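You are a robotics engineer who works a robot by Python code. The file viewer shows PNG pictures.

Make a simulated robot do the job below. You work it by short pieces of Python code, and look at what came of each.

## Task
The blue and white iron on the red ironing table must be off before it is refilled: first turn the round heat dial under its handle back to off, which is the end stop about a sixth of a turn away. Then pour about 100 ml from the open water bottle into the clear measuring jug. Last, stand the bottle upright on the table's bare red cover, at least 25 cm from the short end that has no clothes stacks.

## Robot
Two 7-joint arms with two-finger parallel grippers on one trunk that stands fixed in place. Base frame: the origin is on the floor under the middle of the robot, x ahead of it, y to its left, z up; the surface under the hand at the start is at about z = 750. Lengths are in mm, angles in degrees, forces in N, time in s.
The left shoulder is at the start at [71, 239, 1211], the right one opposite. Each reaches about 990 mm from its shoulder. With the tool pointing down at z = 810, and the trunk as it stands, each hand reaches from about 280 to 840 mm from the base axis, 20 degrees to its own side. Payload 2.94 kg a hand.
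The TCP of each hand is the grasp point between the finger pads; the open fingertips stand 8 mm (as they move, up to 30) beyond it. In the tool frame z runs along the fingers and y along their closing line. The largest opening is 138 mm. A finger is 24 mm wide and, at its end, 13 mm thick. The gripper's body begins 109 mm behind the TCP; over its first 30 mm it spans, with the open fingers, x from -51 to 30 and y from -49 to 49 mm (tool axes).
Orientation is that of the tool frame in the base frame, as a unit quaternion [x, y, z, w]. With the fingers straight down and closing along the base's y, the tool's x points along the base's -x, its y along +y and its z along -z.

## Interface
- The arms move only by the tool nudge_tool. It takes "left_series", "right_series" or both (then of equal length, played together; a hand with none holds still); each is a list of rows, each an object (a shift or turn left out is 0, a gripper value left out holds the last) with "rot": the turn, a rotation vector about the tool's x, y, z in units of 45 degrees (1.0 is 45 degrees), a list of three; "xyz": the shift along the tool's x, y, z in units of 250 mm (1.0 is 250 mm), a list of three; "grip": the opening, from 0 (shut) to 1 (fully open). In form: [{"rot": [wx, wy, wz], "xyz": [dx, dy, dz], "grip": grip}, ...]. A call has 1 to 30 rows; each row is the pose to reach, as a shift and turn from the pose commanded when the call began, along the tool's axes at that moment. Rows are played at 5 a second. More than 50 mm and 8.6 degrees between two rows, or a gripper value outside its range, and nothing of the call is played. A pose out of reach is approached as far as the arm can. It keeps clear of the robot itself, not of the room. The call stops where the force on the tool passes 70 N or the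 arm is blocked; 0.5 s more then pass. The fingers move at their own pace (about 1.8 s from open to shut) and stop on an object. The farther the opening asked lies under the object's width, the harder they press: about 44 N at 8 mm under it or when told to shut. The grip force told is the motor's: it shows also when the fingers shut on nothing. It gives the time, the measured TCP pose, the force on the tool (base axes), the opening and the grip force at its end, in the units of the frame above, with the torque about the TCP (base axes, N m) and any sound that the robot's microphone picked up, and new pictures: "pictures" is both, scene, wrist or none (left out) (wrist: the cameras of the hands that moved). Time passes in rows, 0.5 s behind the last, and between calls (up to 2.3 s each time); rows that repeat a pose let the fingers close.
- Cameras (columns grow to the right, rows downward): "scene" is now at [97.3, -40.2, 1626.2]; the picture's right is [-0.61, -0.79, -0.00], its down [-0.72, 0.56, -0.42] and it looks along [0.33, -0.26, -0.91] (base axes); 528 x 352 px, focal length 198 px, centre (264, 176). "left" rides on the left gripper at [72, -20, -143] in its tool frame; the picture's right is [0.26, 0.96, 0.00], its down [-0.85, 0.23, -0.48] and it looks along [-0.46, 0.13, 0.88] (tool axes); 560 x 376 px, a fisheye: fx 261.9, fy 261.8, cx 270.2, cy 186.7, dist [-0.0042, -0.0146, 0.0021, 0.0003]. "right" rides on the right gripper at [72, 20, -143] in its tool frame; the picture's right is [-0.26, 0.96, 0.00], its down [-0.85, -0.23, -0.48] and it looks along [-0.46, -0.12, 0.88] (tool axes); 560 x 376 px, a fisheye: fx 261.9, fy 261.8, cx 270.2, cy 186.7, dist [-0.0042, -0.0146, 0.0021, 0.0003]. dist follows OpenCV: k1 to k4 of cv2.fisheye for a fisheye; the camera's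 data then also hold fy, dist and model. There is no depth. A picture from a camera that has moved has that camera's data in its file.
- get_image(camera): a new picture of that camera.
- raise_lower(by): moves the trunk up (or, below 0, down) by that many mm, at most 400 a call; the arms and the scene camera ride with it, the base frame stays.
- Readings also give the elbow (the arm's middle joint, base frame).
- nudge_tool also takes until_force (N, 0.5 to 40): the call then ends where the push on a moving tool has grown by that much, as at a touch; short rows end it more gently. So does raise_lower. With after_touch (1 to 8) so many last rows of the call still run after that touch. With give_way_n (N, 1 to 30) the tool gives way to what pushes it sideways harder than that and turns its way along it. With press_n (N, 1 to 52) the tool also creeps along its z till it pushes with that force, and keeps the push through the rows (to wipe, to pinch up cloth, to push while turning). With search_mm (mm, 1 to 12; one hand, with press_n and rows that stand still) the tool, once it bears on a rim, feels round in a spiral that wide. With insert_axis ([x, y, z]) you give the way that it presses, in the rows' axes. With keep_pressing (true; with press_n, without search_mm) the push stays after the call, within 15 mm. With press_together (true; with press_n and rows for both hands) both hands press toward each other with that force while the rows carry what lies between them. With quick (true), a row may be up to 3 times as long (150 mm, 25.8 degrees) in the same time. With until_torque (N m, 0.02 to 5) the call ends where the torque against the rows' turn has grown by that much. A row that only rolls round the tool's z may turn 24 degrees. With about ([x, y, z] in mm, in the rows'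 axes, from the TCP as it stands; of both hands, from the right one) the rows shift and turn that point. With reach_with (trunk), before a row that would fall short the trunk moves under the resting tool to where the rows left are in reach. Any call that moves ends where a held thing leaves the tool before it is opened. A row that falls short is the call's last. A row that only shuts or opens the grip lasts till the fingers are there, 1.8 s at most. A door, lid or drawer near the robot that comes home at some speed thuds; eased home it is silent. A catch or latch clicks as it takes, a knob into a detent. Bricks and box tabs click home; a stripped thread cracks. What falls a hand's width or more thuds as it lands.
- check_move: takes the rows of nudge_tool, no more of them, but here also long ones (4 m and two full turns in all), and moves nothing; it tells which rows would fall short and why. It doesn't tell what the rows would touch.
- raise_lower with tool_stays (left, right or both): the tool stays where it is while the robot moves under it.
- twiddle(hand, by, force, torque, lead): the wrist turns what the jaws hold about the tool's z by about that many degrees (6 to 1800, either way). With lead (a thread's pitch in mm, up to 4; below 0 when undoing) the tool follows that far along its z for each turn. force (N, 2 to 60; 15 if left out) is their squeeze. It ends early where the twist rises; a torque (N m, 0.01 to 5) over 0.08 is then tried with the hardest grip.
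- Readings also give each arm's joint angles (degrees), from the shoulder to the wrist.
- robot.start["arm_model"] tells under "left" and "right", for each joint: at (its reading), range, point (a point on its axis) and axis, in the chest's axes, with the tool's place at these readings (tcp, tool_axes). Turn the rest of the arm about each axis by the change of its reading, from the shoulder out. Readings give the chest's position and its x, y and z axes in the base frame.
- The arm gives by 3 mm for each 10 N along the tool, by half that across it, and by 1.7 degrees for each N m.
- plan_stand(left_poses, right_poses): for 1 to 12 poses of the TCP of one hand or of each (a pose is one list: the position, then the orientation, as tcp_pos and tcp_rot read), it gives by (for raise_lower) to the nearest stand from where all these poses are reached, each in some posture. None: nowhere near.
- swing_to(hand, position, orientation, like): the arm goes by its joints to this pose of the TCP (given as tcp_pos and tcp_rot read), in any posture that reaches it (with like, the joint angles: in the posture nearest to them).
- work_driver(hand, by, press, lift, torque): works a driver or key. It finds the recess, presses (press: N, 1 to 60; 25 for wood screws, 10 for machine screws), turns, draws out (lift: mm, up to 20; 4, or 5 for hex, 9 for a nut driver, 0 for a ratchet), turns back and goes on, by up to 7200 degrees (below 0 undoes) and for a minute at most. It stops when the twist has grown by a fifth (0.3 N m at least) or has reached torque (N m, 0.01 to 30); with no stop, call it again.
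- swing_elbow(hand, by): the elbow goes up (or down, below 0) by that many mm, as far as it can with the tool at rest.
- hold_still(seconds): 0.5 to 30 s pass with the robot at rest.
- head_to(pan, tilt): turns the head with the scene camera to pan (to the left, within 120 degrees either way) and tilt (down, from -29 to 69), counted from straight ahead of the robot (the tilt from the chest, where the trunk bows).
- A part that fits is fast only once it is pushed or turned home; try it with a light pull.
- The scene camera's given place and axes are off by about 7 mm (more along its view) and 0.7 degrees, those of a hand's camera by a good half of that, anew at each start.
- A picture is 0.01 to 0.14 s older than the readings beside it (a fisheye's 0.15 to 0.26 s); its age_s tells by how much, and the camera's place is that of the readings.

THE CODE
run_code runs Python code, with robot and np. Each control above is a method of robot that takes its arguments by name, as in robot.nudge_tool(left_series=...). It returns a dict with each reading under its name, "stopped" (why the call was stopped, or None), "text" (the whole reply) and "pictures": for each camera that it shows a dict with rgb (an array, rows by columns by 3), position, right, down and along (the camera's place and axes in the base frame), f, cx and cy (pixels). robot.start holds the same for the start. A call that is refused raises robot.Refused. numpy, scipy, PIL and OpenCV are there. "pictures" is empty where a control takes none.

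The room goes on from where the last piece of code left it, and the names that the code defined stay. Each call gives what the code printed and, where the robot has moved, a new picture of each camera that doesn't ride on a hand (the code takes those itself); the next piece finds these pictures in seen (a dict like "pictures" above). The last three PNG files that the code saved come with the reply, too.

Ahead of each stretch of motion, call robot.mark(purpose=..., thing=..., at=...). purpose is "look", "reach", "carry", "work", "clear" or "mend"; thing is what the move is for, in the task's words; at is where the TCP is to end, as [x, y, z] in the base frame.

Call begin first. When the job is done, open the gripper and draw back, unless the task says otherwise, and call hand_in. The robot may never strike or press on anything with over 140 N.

Request:
begin()

```text
The code runs in /workdir/runs/start0.
clock: 0.0
left_tcp_pos: [588.8, -35.7, 1315.9]
left_tcp_rot: [0.0, 1.0, 0.0, 0.001]
left_ft_force: [0.8, 0.3, -0.6]
left_ft_torque: [0.02, -0.02, 0.01]
left_width: 137.9
left_grip_force: 0.1
left_joint angles: [125.2, 28.4, -63.9, 60.4, 113.8, -115.2, 68.2]
left_elbow: [384.9, 215.4, 1416.0]
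right_tcp_pos: [413.2, -549.7, 1229.0]
right_tcp_rot: [0.0, 1.0, 0.0, 0.0]
right_ft_force: [-0.7, 0.7, 0.5]
right_ft_torque: [-0.01, -0.02, 0.01]
right_width: 137.9
right_grip_force: 0.0
right_joint angles: [15.7, 115.0, 17.1, 99.8, 121.4, -110.7, 22.0]
right_elbow: [82.7, -580.3, 1352.2]
trunk travel left (down, up): [-352.0, 382.0]
chest position: [31.1, -1.2, 1180.9]
chest axes: [[0.9964, 0.0002, -0.0842], [-0.0002, 1.0, 0.0004], [0.0842, -0.0004, 0.9964]]
head pan, tilt: [-37.9, 65.2]
at 0 s; pictures: scene
```

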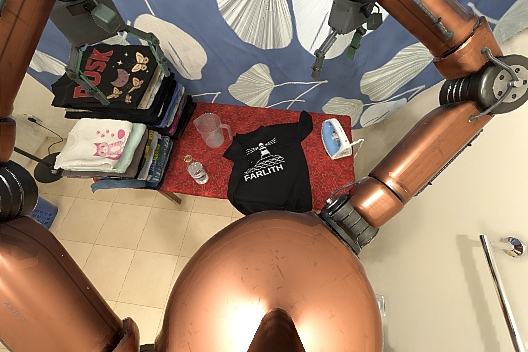

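```python
from PIL import Image
import cv2, json
print(robot.start.keys())
print(robot.start['text'])
print(json.dumps(robot.start['arm_model'],default=str))
def save(p,name,s=2,crop=None):
    im=Image.fromarray(p['rgb'])
    if crop: im=im.crop(crop)
    im=im.resize((int(im.width*s),int(im.height*s)),Image.LANCZOS); im.save(name)
S0=robot.start['pictures']['scene']
print({k:v for k,v in S0.items() if k!='rgb'})
save(S0,'s0.png',5,(140,80,390,240))
r=robot.get_image(camera='left'); L0=r['pictures']['left'];print({k:v for k,v in L0.items() if k!='rgb'})
r=robot.get_image(camera='right'); R0=r['pictures']['right'];print({k:v for k,v in R0.items() if k!='rgb'})
save(L0,'l0.png',2);save(R0,'r0.png',2)
print(r['text'])
```

```text
dict_keys(['stopped', 'text', 'clock', 'left_tcp_pos', 'left_tcp_rot', 'left_ft_force', 'left_ft_torque', 'left_width', 'left_grip_force', 'left_joint angles', 'left_elbow', 'right_tcp_pos', 'right_tcp_rot', 'right_ft_force', 'right_ft_torque', 'right_width', 'right_grip_force', 'right_joint angles', 'right_elbow', 'trunk travel left (down, up)', 'chest position', 'chest axes', 'head pan, tilt', 'pictures', 'arm_model'])
clock: 0.0
left_tcp_pos: [588.8, -35.7, 1315.9]
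left_tcp_rot: [0.0, 1.0, 0.0, 0.001]
left_ft_force: [0.8, 0.3, -0.6]
left_ft_torque: [0.02, -0.02, 0.01]
left_width: 137.9
left_grip_force: 0.1
left_joint angles: [125.2, 28.4, -63.9, 60.4, 113.8, -115.2, 68.2]
left_elbow: [384.9, 215.4, 1416.0]
right_tcp_pos: [413.2, -549.7, 1229.0]
right_tcp_rot: [0.0, 1.0, 0.0, 0.0]
right_ft_force: [-0.7, 0.7, 0.5]
right_ft_torque: [-0.01, -0.02, 0.01]
right_width: 137.9
right_grip_force: 0.0
right_joint angles: [15.7, 115.0, 17.1, 99.8, 121.4, -110.7, 22.0]
right_elbow: [82.7, -580.3, 1352.2]
trunk travel left (down, up): [-352.0, 382.0]
chest position: [31.1, -1.2, 1180.9]
chest axes: [[0.9964, 0.0002, -0.0842], [-0.0002, 1.0, 0.0004], [0.0842, -0.0004, 0.9964]]
head pan, tilt: [-37.9, 65.2]
{"left": {"at": [125.18, 28.42, -63.86, 60.37, 113.85, -115.17, 68.19], "range": [[-66.0, 170.0], [-23.0, 147.0], [-147.0, 147.0], [2.0, 144.0], [-164.0, 164.0], [-115.0, 115.0], [-172.0, 172.0]], "point": [[19.6, 175.4, 0.1], [37.5, 239.2, 32.9], [127.5, 241.4, 100.1], [334.0, 215.5, 262.4], [391.0, 138.4, 326.1], [522.0, -34.6, 437.5], [526.7, -34.6, 382.7]], "axis": [[0.0001, -0.9555, -0.2951], [-0.5764, -0.2412, 0.7807], [-0.8015, -0.0194, -0.5977], [0.5876, -0.2109, -0.7811], [-0.2998, 0.84, -0.4523], [-0.925, -0.372, -0.0778], [-0.084, 0.0004, 0.9965]], "slides": [false, false, false, false, false, false, false], "tcp": [543.6, -34.7, 181.4], "tool_axes": [[-0.9965, -0.0004, -0.084], [-0.0004, 1.0, -0.0004], [0.084, -0.0004, -0.9965]]}, "right": {"at": [15.67, 115.03, 17.13, 99.82, 121.36, -110.65, 21.95], "range": [[-66.0, 170.0], [-23.0, 147.0], [-147.0, 147.0], [2.0, 144.0], [-164.0, 164.0], [-115.0, 115.0], [-172.0, 172.0]], "point": [[19.6, -174.5, 0.2], [25.5, -248.2, 1.0], [21.4, -350.1, 48.0], [38.3, -581.6, 173.7], [134.1, -570.2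, 236.4], [354.7, -548.8, 338.3], [359.3, -548.8, 283.5]], "axis": [[-0.0001, -0.9552, 0.2959], [-0.9627, -0.0799, -0.2583], [-0.037, -0.9074, 0.4186], [-0.5396, 0.3707, 0.7559], [0.8351, 0.3497, 0.4246], [0.3722, -0.9276, 0.0321], [0.0845, -0.0006, -0.9964]], "slides": [false, false, false, false, false, false, false], "tcp": [376.4, -548.9, 82.2], "tool_axes": [[-0.9964, 0.0003, -0.0845], [0.0003, 1.0, -0.0005], [0.0845, -0.0006, -0.9964]]}}
{'position': array([  97.3,  -40.2, 1626.2]), 'right': array([-6.138e-01, -7.894e-01, -1.000e-04]), 'down': array([-0.7165,  0.5572, -0.4197]), 'along': array([ 0.3314, -0.2575, -0.9077]), 'f': 198.4, 'cx': 264.0, 'cy': 176.0, 'age_s': 0.032}
{'position': array([ 516.3,  -55.4, 1458.8]), 'right': array([-2.618e-01,  9.651e-01,  6.000e-04]), 'down': array([0.8483, 0.2299, 0.4771]), 'along': array([ 0.4603,  0.1254, -0.8789]), 'f': 261.9, 'cx': 270.2, 'cy': 186.7, 'fy': 261.8, 'dist': array([-0.0042, -0.0146,  0.0021,  0.0003]), 'model': 'fisheye', 'age_s': 0.216}
{'position': array([ 339.8, -529.5, 1373.4]), 'right': array([0.262 , 0.965 , 0.0013]), 'down': array([ 0.8492, -0.2311,  0.4748]), 'along': array([ 0.4585, -0.1234, -0.8801]), 'f': 261.9, 'cx': 270.2, 'cy': 186.7, 'fy': 261.8, 'dist': array([-0.0042, -0.0146,  0.0021,  0.0003]), 'model': 'fisheye', 'age_s': 0.219}
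taken
at 0 s; pictures: s0.png, l0.png, r0.png
```

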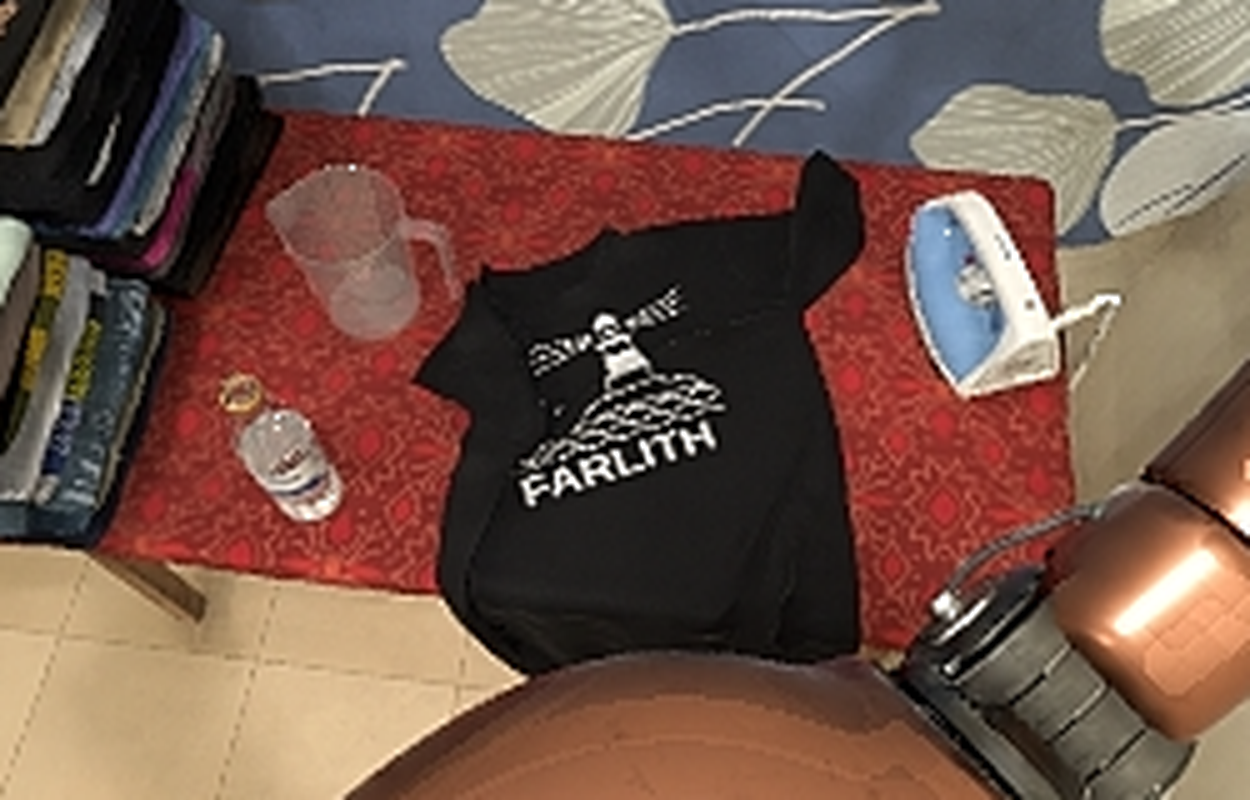

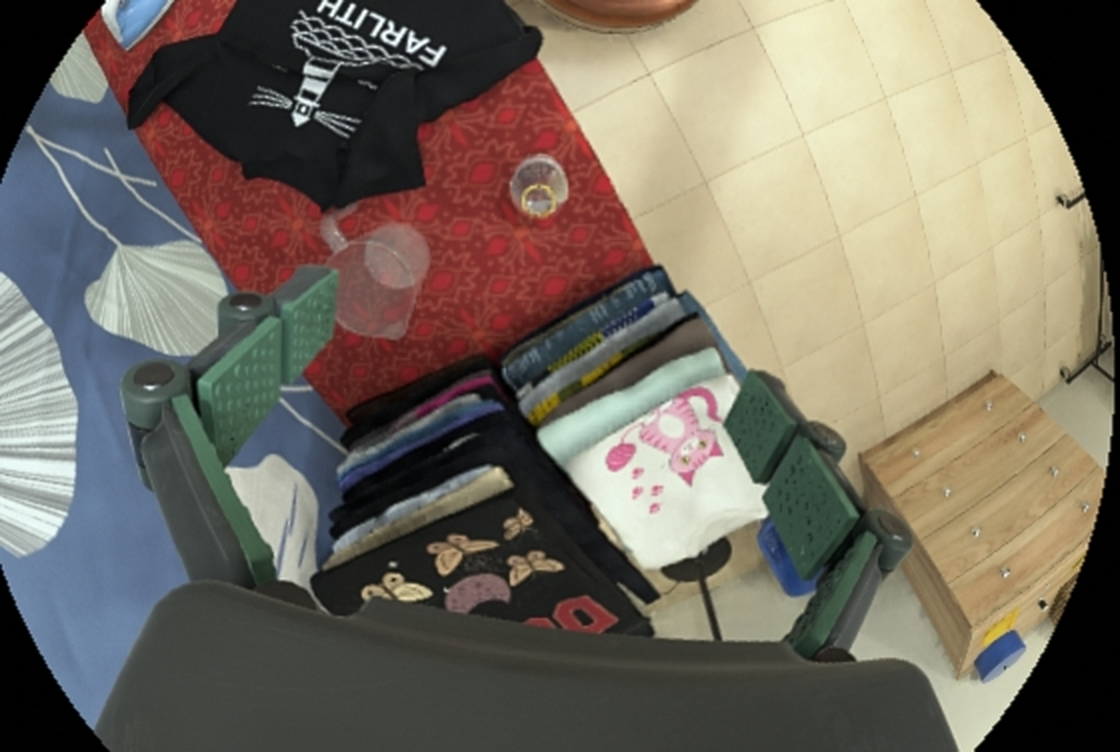

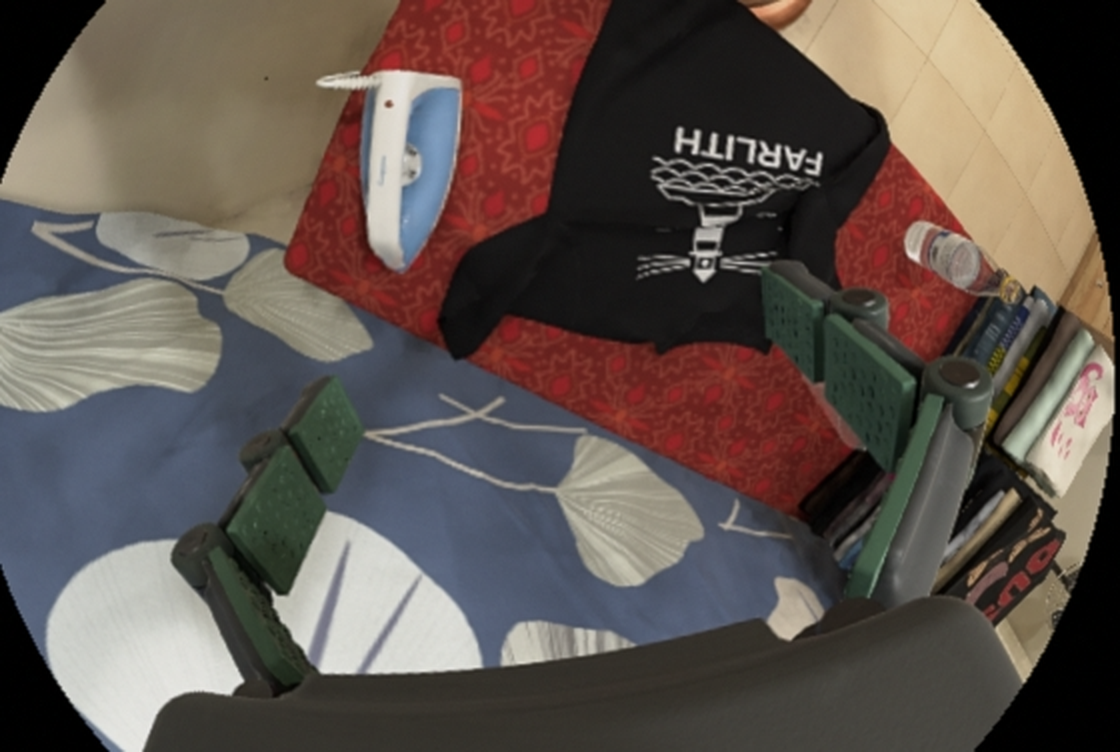

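```python
from scipy.spatial.transform import Rotation as Rot, Slerp
np.set_printoptions(precision=2,suppress=True)
def ray(p,u,v):
    if p.get('model')=='fisheye':
        K=np.array([[p['f'],0,p['cx']],[0,p['fy'],p['cy']],[0,0,1]])
        x=(u-p['cx'])/p['f'];y=(v-p['cy'])/p['fy'];td=np.hypot(x,y);t=td;k=p['dist']
        for i in range(30): t=td/(1+k[0]*t**2+k[1]*t**4+k[2]*t**6+k[3]*t**8)
        c=np.array([x/td*np.sin(t),y/td*np.sin(t),np.cos(t)]) if td>1e-9 else np.array([0,0,1.])
    else: c=np.array([(u-p['cx'])/p['f'],(v-p['cy'])/p['f'],1])
    d=c[0]*np.array(p['right'])+c[1]*np.array(p['down'])+c[2]*np.array(p['along'])
    return np.array(p['position'],float),d/np.linalg.norm(d)
def proj(p,X):
    d=np.array(X,float)-p['position'];c=np.array([d@p['right'],d@p['down'],d@p['along']])
    if p.get('model')=='fisheye':
        r=np.hypot(c[0],c[1]);t=np.arctan2(r,c[2]);k=p['dist'];td=t*(1+k[0]*t**2+k[1]*t**4+k[2]*t**6+k[3]*t**8)
        return np.array([p['cx']+p['f']*td*c[0]/r,p['cy']+p['fy']*td*c[1]/r])
    return np.array([p['cx']+p['f']*c[0]/c[2],p['cy']+p['f']*c[1]/c[2]])
def onz(p,u,v,z):
    o,d=ray(p,u,v);return o+d*(z-o[2])/d[2]
def tri(*obs):
    A=np.zeros((3,3));b=np.zeros(3);rs=[ray(*o) for o in obs]
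    for o,d in rs:
        M=np.eye(3)-np.outer(d,d);A+=M;b+=M@o
    X=np.linalg.solve(A,b)
    return X,[round(float(np.linalg.norm(np.cross(X-o,d))),1) for o,d in rs]
s=lambda u,v:(S0,140+u/5-.5,80+v/5-.5)
l=lambda u,v:(L0,u/2-.5,v/2-.5)
rr=lambda u,v:(R0,u/2-.5,v/2-.5)
print('bottle mouth',tri(s(240,392),l(539,200),rr(1011,290)))
print('lighthouse top',tri(s(604,314),l(298,126),rr(704,281)))
print('F',tri(s(530,505),l(447,45),rr(822,152)))
print('table corner',tri(s(1050,180),rr(285,266)))
print('iron light',tri(s(1030,305),rr(388,103)))
print('dial',tri(s(978,285),rr(410,163)))
print('jug spout',tri(s(267,208),l(402,337)))
print('jug bottom',tri(s(375,298),l(398,255)))
print('bottle bottom',onz(*s(312,492),750),onz(*rr(922,243),750))
for q in [(1050,180),(1075,500),(280,112),(100,555),(440,590),(900,648),(165,300),(285,118),(95,545)]: print(q,onz(*s(*q),750))
save(R0,'a.png',8,(150,20,250,145)); save(S0,'b.png',14,(310,110,370,170)); save(L0,'c.png',6,(150,60,310,190))
```

```text
bottle mouth (array([590.94, -38.24, 958.65]), [7.7, 6.2, 3.6])
lighthouse top (array([ 587.14, -385.55,  755.  ]), [8.5, 7.4, 5.0])
F (array([ 448.18, -197.82,  764.51]), [3.4, 4.5, 3.7])
table corner (array([ 416.85, -902.55,  750.96]), [1.0, 1.0])
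iron light (array([ 284.4 , -662.69,  867.81]), [2.5, 2.5])
dial (array([ 346.23, -674.35,  822.69]), [1.5, 1.5])
jug spout (array([ 826.87, -161.76,  855.11]), [3.9, 3.9])
jug bottom (array([ 759.25, -210.75,  735.98]), [5.5, 5.5])
bottle bottom [593.85 -45.08 750.  ] [599.66 -19.77 750.  ]
(1050, 180) [ 417.97 -902.74  750.  ]
(1075, 500) [ 134.43 -622.09  750.  ]
(280, 112) [1043.53 -265.47  750.  ]
(100, 555) [659.75 145.64 750.  ]
(440, 590) [434.37 -87.9  750.  ]
(900, 648) [ 133.29 -385.54  750.  ]
(165, 300) [884.72 -35.92 750.  ]
(285, 118) [1031.7  -265.42  750.  ]
(95, 545) [671.98 144.94 750.  ]
at 0 s; pictures: a.png, b.png, c.png
```

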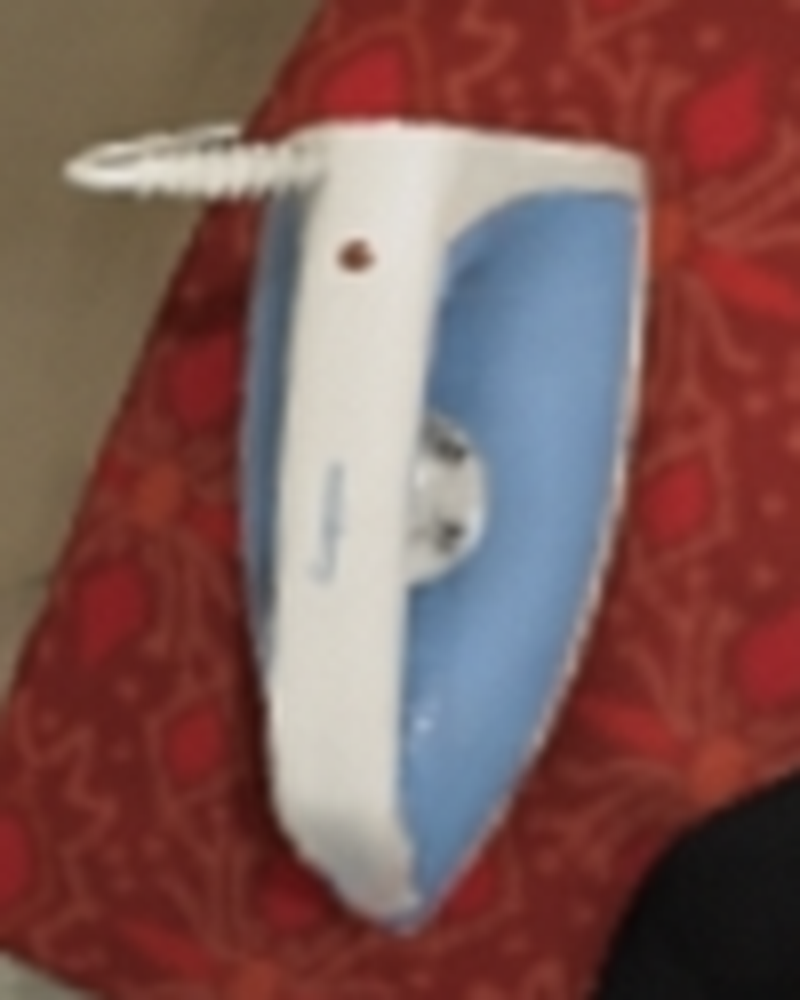

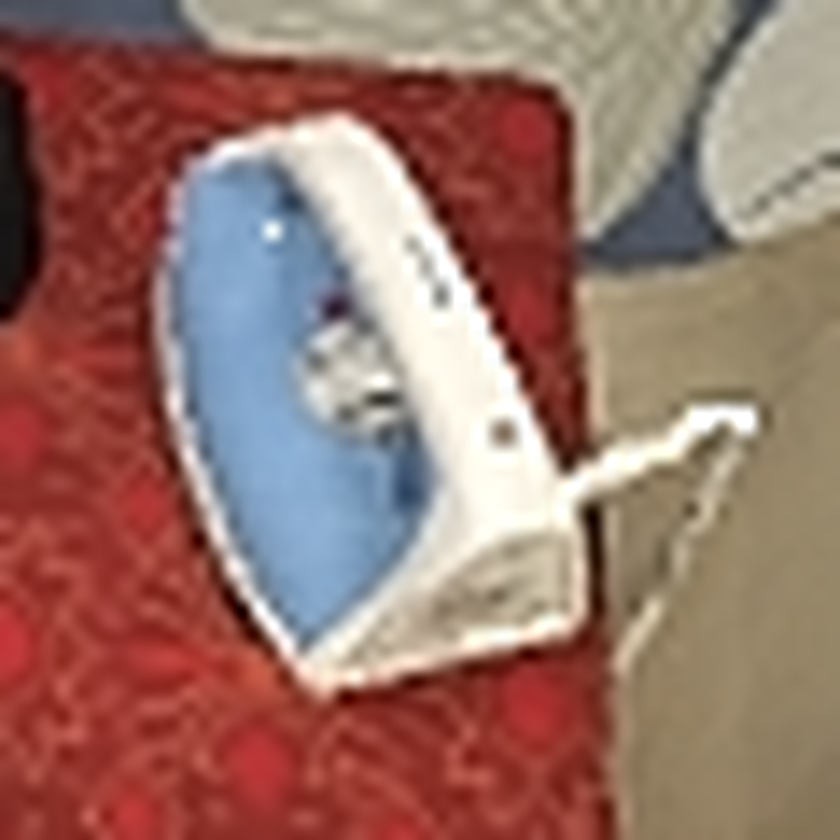

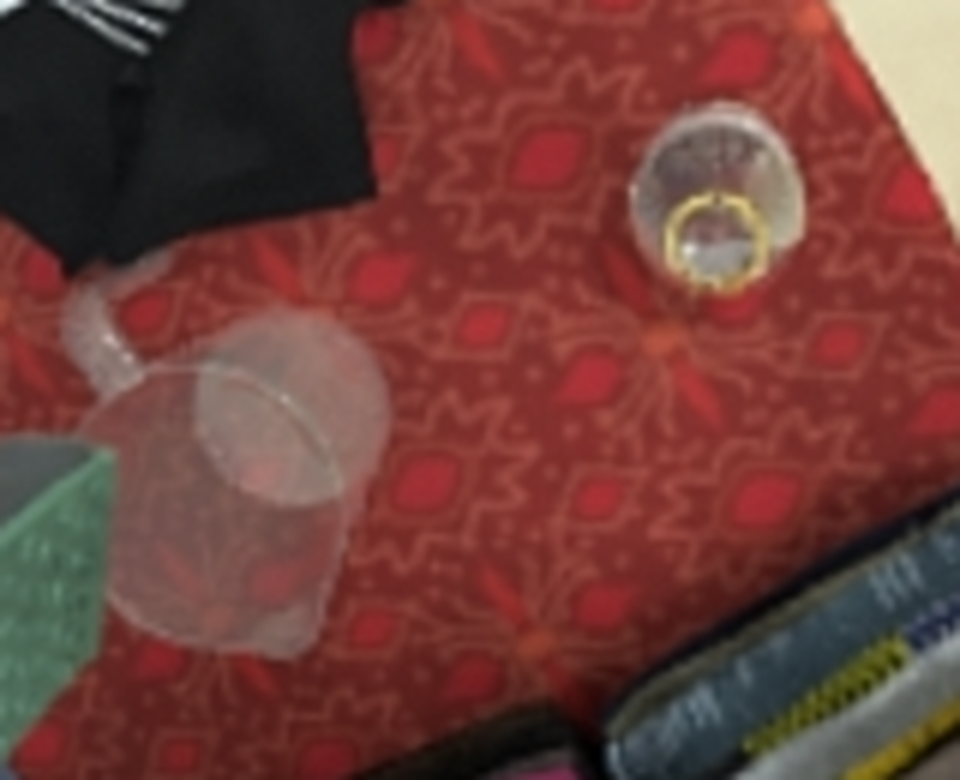

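```python
a=lambda u,v:(R0,150+u/8-.5,20+v/8-.5)
b=lambda u,v:(S0,310+u/14-.5,110+v/14-.5)
print('light',tri(a(356,257),b(503,432)))
print('logo',tri(a(332,520),b(428,272)))
print('rear corner',tri(a(645,155),b(315,692)))
print('cord top',tri(a(68,172),b(755,415)))
print('tip',onz(*a(402,932),765))
for n,q,z in [('hl1',(290,350),868),('hr1',(425,350),868),('hl2',(275,700),868),('hr2',(395,700),868),('h front',(340,830),868),('h rear',(380,125),868),('dial rear',(430,410),820),('dial front',(415,588),820),('dial side',(488,500),820),('side',(625,500),760),('side',(648,200),760),('oside',(243,500),770)]:
    print(n,onz(*a(*q),z))
def ortho(p,z,x0,x1,y0,y1,res):
    xs=np.arange(x1,x0,-res);ys=np.arange(y1,y0,-res)
    X,Y=np.meshgrid(xs,ys,indexing='ij');P=np.stack([X,Y,np.full_like(X,z)],-1)
    uv=projv(p,P)
    return cv2.remap(p['rgb'],uv[...,0].astype('f4'),uv[...,1].astype('f4'),cv2.INTER_CUBIC)
def projv(p,P):
    d=np.array(P,float)-p['position'];c0=d@p['right'];c1=d@p['down'];c2=d@p['along']
    if p.get('model')=='fisheye':
        r=np.hypot(c0,c1)+1e-9;t=np.arctan2(r,c2);k=p['dist'];td=t*(1+k[0]*t**2+k[1]*t**4+k[2]*t**6+k[3]*t**8)
        return np.stack([p['cx']+p['f']*td*c0/r,p['cy']+p['fy']*td*c1/r],-1)
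    return np.stack([p['cx']+p['f']*c0/c2,p['cy']+p['f']*c1/c2],-1)
Image.fromarray(ortho(S0,750,-100.,1300.,-1100.,500.,1.5)).save('o.png')
save(S0,'s.png',2.5)
```

```text
light (array([ 285.51, -662.42,  868.03]), [1.9, 1.9])
logo (array([ 345.28, -688.54,  870.25]), [1.1, 1.1])
rear corner (array([ 274.24, -600.78,  778.69]), [0.8, 0.8])
cord top (array([ 237.51, -721.12,  880.59]), [1.2, 1.2])
tip [ 473.45 -745.56  765.  ]
hl1 [ 300.08 -686.34  868.  ]
hr1 [ 312.04 -654.4   868.  ]
hl2 [ 382.66 -719.6   868.  ]
hr2 [ 392.86 -689.64  868.  ]
h front [ 420.15 -715.14  868.  ]
h rear [ 254.35 -648.28  868.  ]
dial rear [ 325.4  -669.95  820.  ]
dial front [ 370.25 -689.23  820.  ]
dial side [ 353.86 -662.6   820.  ]
side [ 368.14 -638.38  760.  ]
side [ 284.63 -606.4   760.  ]
oside [ 329.96 -745.04  770.  ]
at 0 s; pictures: o.png, s.png
```

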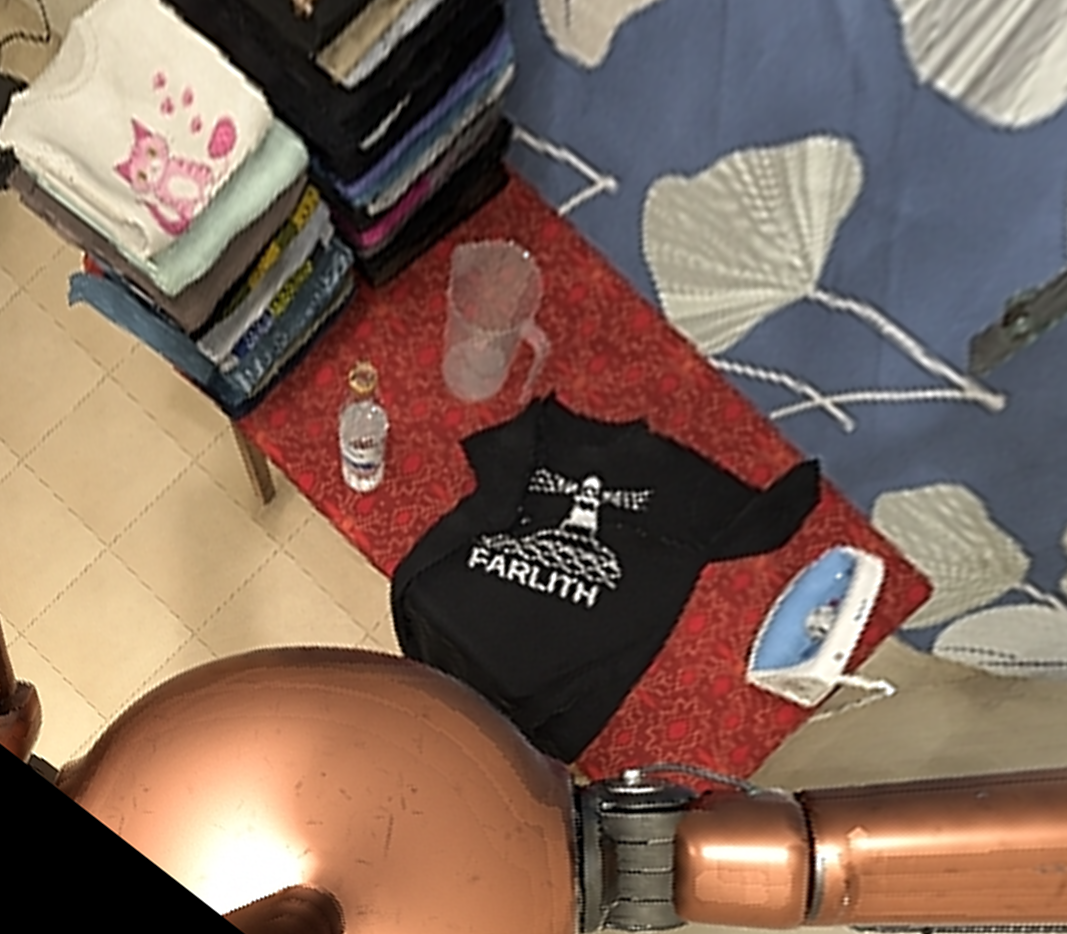

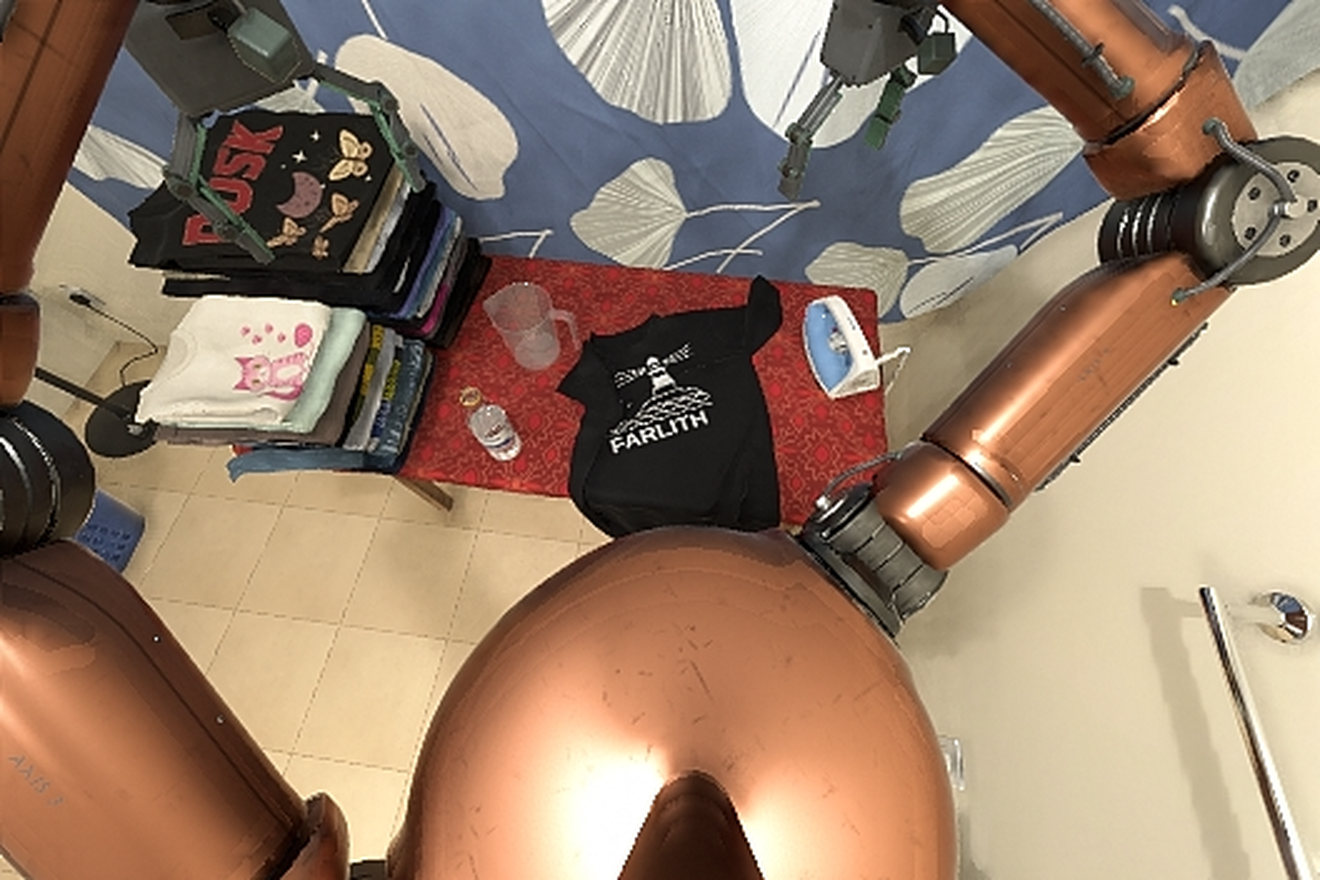

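```python
for q in [s(1065,248),s(1240,198),rr(5,201),rr(200,224),rr(270,238)]:
    o,d=ray(*q);print(o[:2],d[:2]/np.linalg.norm(d[:2]),d[2])
def inter2(q1,q2):
    o1,d1=ray(*q1);o2,d2=ray(*q2);t=np.linalg.solve(np.stack([d1[:2],-d2[:2]],1),o2[:2]-o1[:2]);return o1+t[0]*d1,o2+t[1]*d2
print(inter2(s(1240,198),rr(5,201)),inter2(s(1065,248),rr(200,224)))
ST=dict(robot.start)
def upd(r):
    global ST
    ST.update({k:v for k,v in r.items() if k!='pictures'});return r
def pose(h): return np.array(ST[h+'_tcp_pos'],float),Rot.from_quat(ST[h+'_tcp_rot'])
def mkrows(h,ps,Rs,gs=None,base=None):
    p0,R0_=base if base is not None else pose(h);rows=[]
    for i,(p,R) in enumerate(zip(ps,Rs)):
        row={'xyz':(R0_.inv().apply(np.array(p)-p0)/250).tolist(),'rot':((R0_.inv()*R).as_rotvec(degrees=True)/45).tolist()}
        if gs is not None and gs[i] is not None: row['grip']=float(np.clip(gs[i]/138,0,1))
        rows.append(row)
    return rows
def Rz(a): return Rot.from_euler('z',a,degrees=True)
DOWN=Rot.from_quat([0,1,0,0])
ang=-23.; AX=Rz(ang).apply([1,0,0]); NN=Rz(ang).apply([0,1,0])
D=np.array([344,-688,812.])
def tilt(axis,a): return Rot.from_rotvec(np.array(axis)/np.linalg.norm(axis)*a,degrees=True)
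Rlook=tilt(AX,-18)*Rz(ang-10)*DOWN
plook=D+NN*100+AX*25+[0,0,115]
print(Rlook.as_matrix(),plook, plook+Rlook.apply([72,20,-143]))
ps=[plook,D+[0,0,100],D+[0,0,20],D+[0,0,20]];Rs=[Rlook,Rz(ang-20)*DOWN,Rz(ang-20)*DOWN,Rz(ang+20)*DOWN]
print(robot.check_move(right_series=mkrows('right',ps,Rs))['text'])
```

```text
[ 97.3 -40.2] [ 0.29 -0.96] -0.721778651230404
[ 97.3 -40.2] [ 0.17 -0.99] -0.6495052341662019
[ 339.8 -529.5] [-0.29 -0.96] -0.5300517026041685
[ 339.8 -529.5] [-0.06 -1.  ] -0.7902598401361964
[ 339.8 -529.5] [ 0.09 -1.  ] -0.853138326655681
(array([ 237.68, -864.19,  912.2 ]), array([ 237.68, -864.19, 1154.67])) (array([ 324.68, -782.87,  816.22]), array([ 324.68, -782.87, 1046.06]))
[[-0.84  0.53 -0.12]
 [ 0.54  0.79 -0.28]
 [-0.05 -0.3  -0.95]] [ 406.09 -605.72  927.  ] [ 373.24 -510.5  1053.05]
every row is in reach
at 0 s; pictures: scene
```

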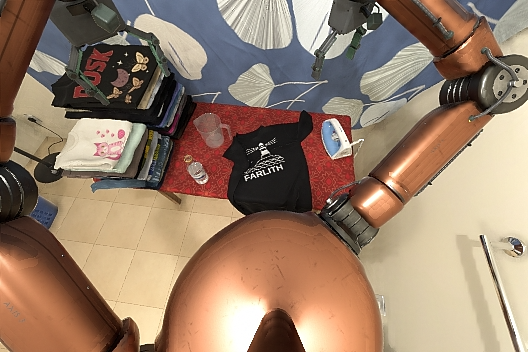

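```python
from scipy.interpolate import PchipInterpolator
def path(h,wps,vmax=42,wmax=7.5,nmin=3,base=None,g0=None):
    """wps: list of (p,R,width or None). smooth path, eased at both ends"""
    p0,Ra=base if base is not None else pose(h)
    if g0 is None: g0=ST[h+'_width']
    P=[p0];RR=[Ra];G=[g0];anyg=any(w[2] is not None for w in wps)
    for p,R,g in wps: P.append(np.array(p,float));RR.append(R);G.append(G[-1] if g is None else g)
    T=[0]
    for i in range(1,len(P)): T.append(T[-1]+max(np.linalg.norm(P[i]-P[i-1])/vmax,np.degrees((RR[i-1].inv()*RR[i]).magnitude())/wmax,1e-3))
    T=np.array(T);fp=PchipInterpolator(T,np.array(P)) ;fr=Slerp(T,Rot.concatenate(RR))
    n=max(nmin,int(np.ceil(T[-1]*1.2)))
    while True:
        u=np.arange(0,n+1)/n;a_=0.22
        v=np.where(u<a_,u**2/(2*a_),np.where(u>1-a_,(1-a_)-(1-u)**2/(2*a_),u-a_/2))/(1-a_)
        t=np.clip(v*T[-1],0,T[-1]);ps=fp(t);Rs=fr(t)
        dp=np.linalg.norm(np.diff(ps,axis=0),axis=1).max();dr=np.degrees((Rs[:-1].inv()*Rs[1:]).magnitude()).max()
        if dp<=min(49,vmax*1.15) and dr<=min(8.5,wmax*1.13): break
        n+=1
    gs=np.interp(t,T,G)[1:] if anyg else None
    return ps[1:],Rs[1:],gs
def show(r,h):
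    print('stopped',r.get('stopped'),'| t',r.get('clock'))
    for k in ['tcp_pos','tcp_rot','ft_force','ft_torque','width','grip_force','joint angles','elbow']: print(' ',k,r.get(h+'_'+k))
    for ln in r['text'].split('\n'):
        if not ln.startswith(('left_','right_','clock','chest axes','head pan')): print('  >',ln)
CMD={}
def go(h,wps,pictures='none',vmax=42,wmax=7.5,nmin=3,**kw):
    base=CMD.get(h) or pose(h)
    ps,Rs,gs=path(h,wps,vmax,wmax,nmin,base)
    for i in range(0,len(ps),30):
        rows=mkrows(h,ps[i:i+30],Rs[i:i+30],None if gs is None else gs[i:i+30],base)
        last=i+30>=len(ps)
        r=upd(robot.nudge_tool(**{h+'_series':rows},pictures=pictures if last else 'none',**kw))
        j=min(i+30,len(ps))-1;base=(ps[j],Rs[j])
        if r['stopped']: base=None;break
    if base is not None and (np.linalg.norm(base[0]-pose(h)[0])>6 or np.degrees((base[1].inv()*pose(h)[1]).magnitude())>3): print('OFF TARGET');base=None
    CMD[h]=base;show(r,h);return r
robot.mark(purpose='reach',thing='heat dial of the iron',at=plook.tolist())
r=go('right',[(plook,Rlook,90)])
R1=robot.get_image(camera='right')['pictures']['right']
save(R1,'r1.png',2);c=proj(R1,D);print(c);c1=(int(c[0])-50,int(c[1])-50)
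save(R1,'a.png',10,(*c1,c1[0]+100,c1[1]+100));print(c1)
```

```text
stopped None | t 2.5
  tcp_pos [407.1, -606.4, 927.4]
  tcp_rot [0.28, 0.947, -0.156, -0.018]
  ft_force [0.5, 0.2, -0.3]
  ft_torque [0.01, -0.01, -0.01]
  width 90.2
  grip_force 0.0
  joint angles [-28.8, 121.3, 10.4, 117.1, 94.6, -69.2, 63.9]
  elbow [128.8, -572.7, 1350.1]
  > right joints allow a turn about the tool's z of: [110.0, -230.0]
  > trunk travel left (down, up): [-352.0, 382.0]
  > chest position: [30.7, -0.9, 1181.3]
[214.27 127.6 ]
(164, 77)
at 2 s; pictures: scene, r1.png, a.png
```

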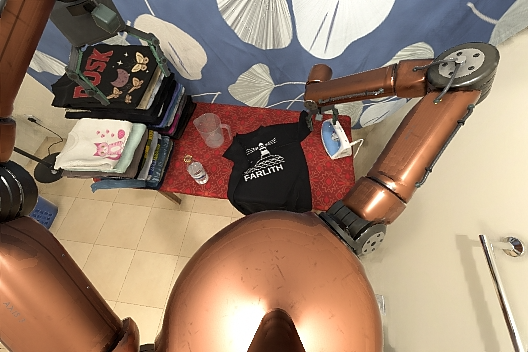

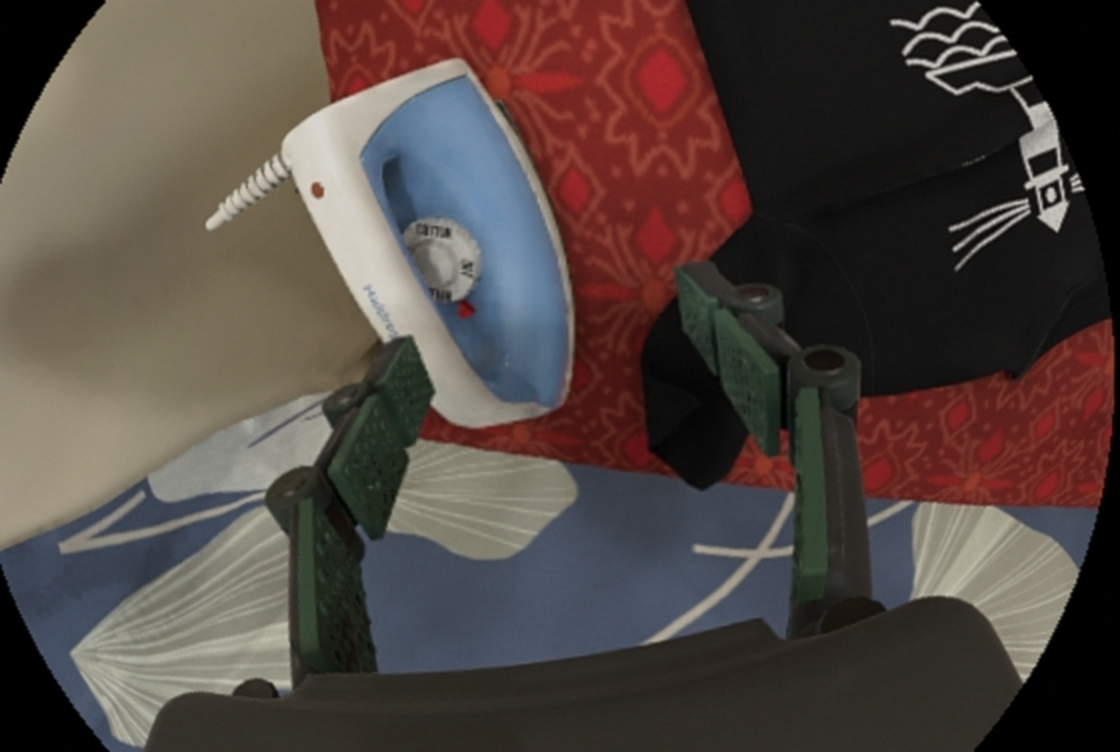

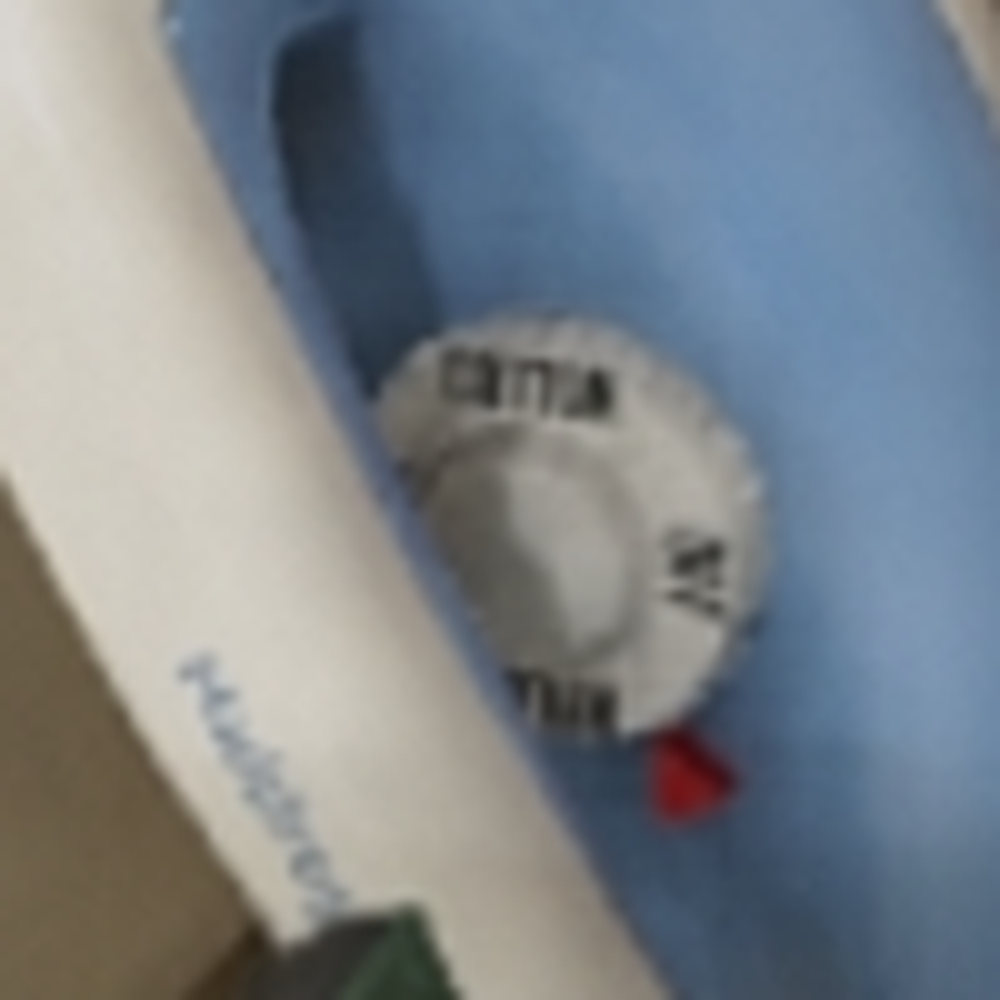

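```python
def avg(cam,n=6):
    ps=[robot.get_image(camera=cam)['pictures'][cam] for i in range(n)]
    p=dict(ps[-1]);p['rgb']=np.mean([q['rgb'].astype(float) for q in ps],0).round().astype('u1');return p
R1=avg('right',6)
def sharp(im,s=1.0,k=1.0):
    f=im.astype('f4');return np.clip(f+k*(f-cv2.GaussianBlur(f,(0,0),s)),0,255).astype('u1')
R1s=dict(R1);R1s['rgb']=np.clip(sharp(R1['rgb'])*1.15,0,255).astype('u1')
save(R1s,'a.png',10,(164,77,264,177)); save(R1s,'b.png',5,(95,20,305,220))
a1=lambda u,v:(R1,164+u/10-.5,77+v/10-.5)
r1=lambda u,v:(R1,u/2-.5,v/2-.5)
print('light',tri(a(356,257),r1(317,190)),tri(a(356,257),b(503,432),r1(317,190)))
print('OFF',tri(a(448,535),a1(697,575)))
print('cord',tri(a(68,172),r1(208,227)))
print('pointer',tri(b(335,305),a1(688,785)))
Image.fromarray(ortho(R1s,812,300.,400.,-738.,-638.,0.1)).save('o.png')
```

```text
light (array([ 284.2 , -665.57,  862.57]), [1.1, 1.1]) (array([ 285.94, -663.36,  866.18]), [2.3, 1.7, 0.7])
OFF (array([ 362.49, -679.7 ,  807.46]), [2.7, 2.7])
cord (array([ 237.12, -724.15,  877.2 ]), [1.5, 1.5])
pointer (array([ 381.27, -713.14,  795.73]), [0.3, 0.3])
at 2 s; pictures: a.png, b.png, o.png
```

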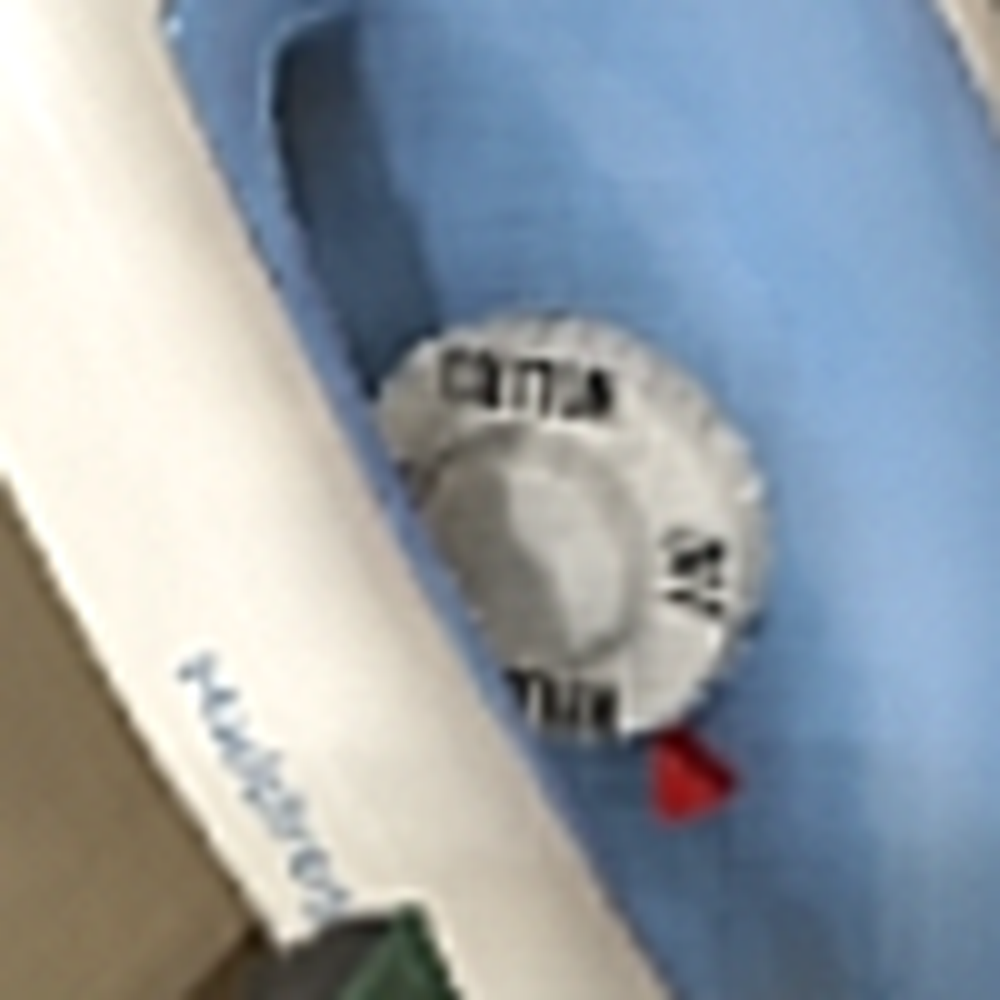

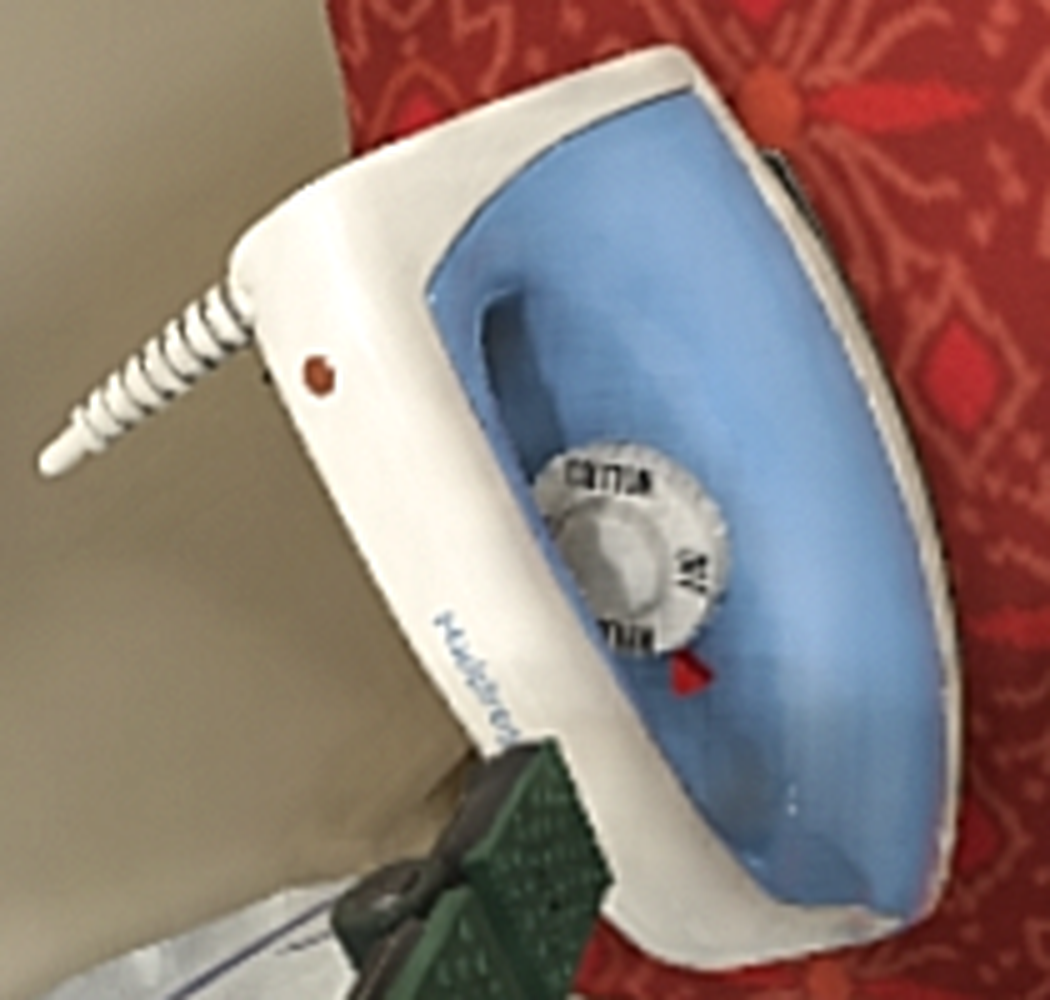

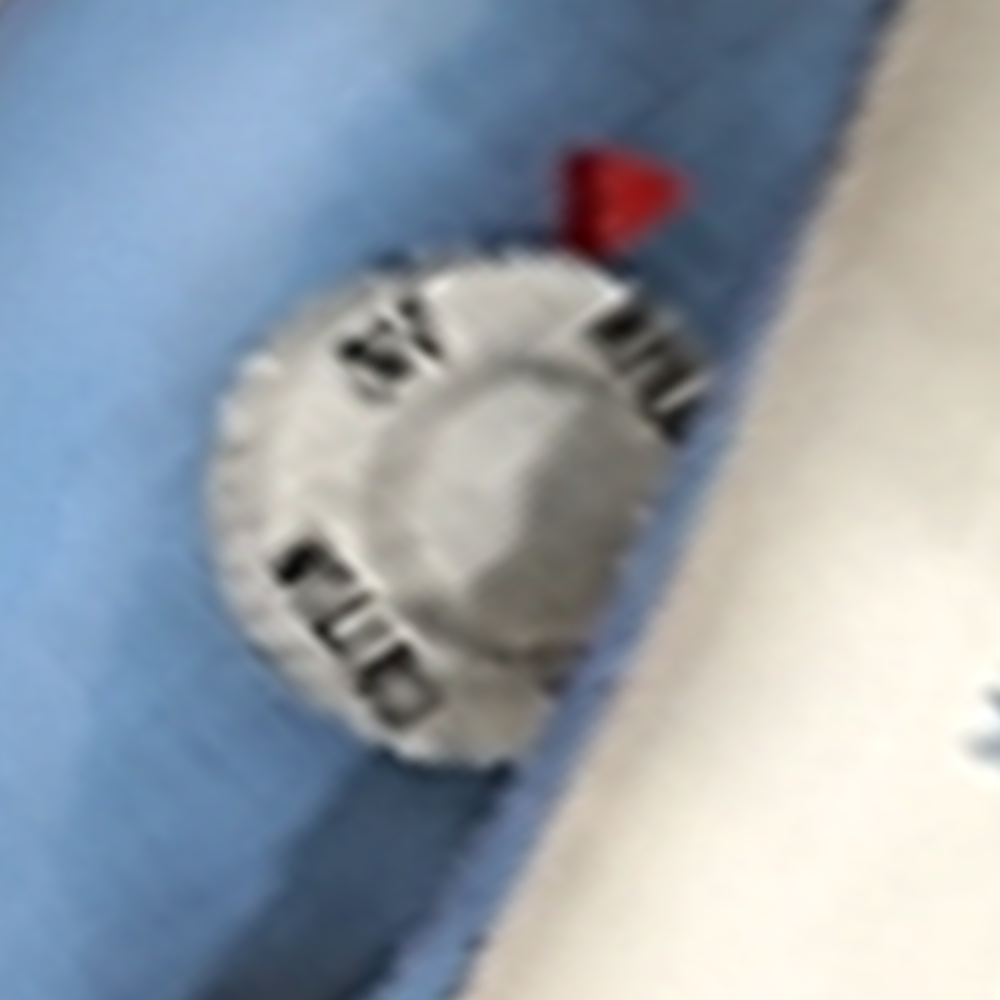

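```python
POSE_R0=(np.array(robot.start['right_tcp_pos']),Rot.from_quat(robot.start['right_tcp_rot']));POSE_R1=pose('right')
def intool(p,ps):
    q=dict(p);Ri=ps[1].inv();q['position']=Ri.apply(p['position']-ps[0])
    for k in ['right','down','along']: q[k]=Ri.apply(p[k])
    return q
T0=intool(R0,POSE_R0);T1=intool(R1,POSE_R1)
for T in (T0,T1): print([np.round(T[k],4).tolist() for k in ['position','right','down','along']])
def bright(p,g=0.6):
    q=dict(p);q['rgb']=(255*(p['rgb']/255.)**g).astype('u1');return q
save(bright(R0),'a.png',3,(80,110,510,360));save(bright(R1),'b.png',4,(120,110,450,360))
Image.fromarray(np.hstack([ortho(p,750,100.,800.,-950.,-250.,1.4) for p in (S0,R0,R1)])).save('o.png')
```

```text
[[73.4, 20.2, -144.4], [-0.262, 0.965, -0.0013], [-0.8492, -0.2311, -0.4748], [-0.4585, -0.1234, 0.8801]]
[[73.9649, 18.7781, -143.7704], [-0.261, 0.9654, 0.0], [-0.8491, -0.2295, -0.4757], [-0.4592, -0.1241, 0.8796]]
at 2 s; pictures: a.png, b.png, o.png
```

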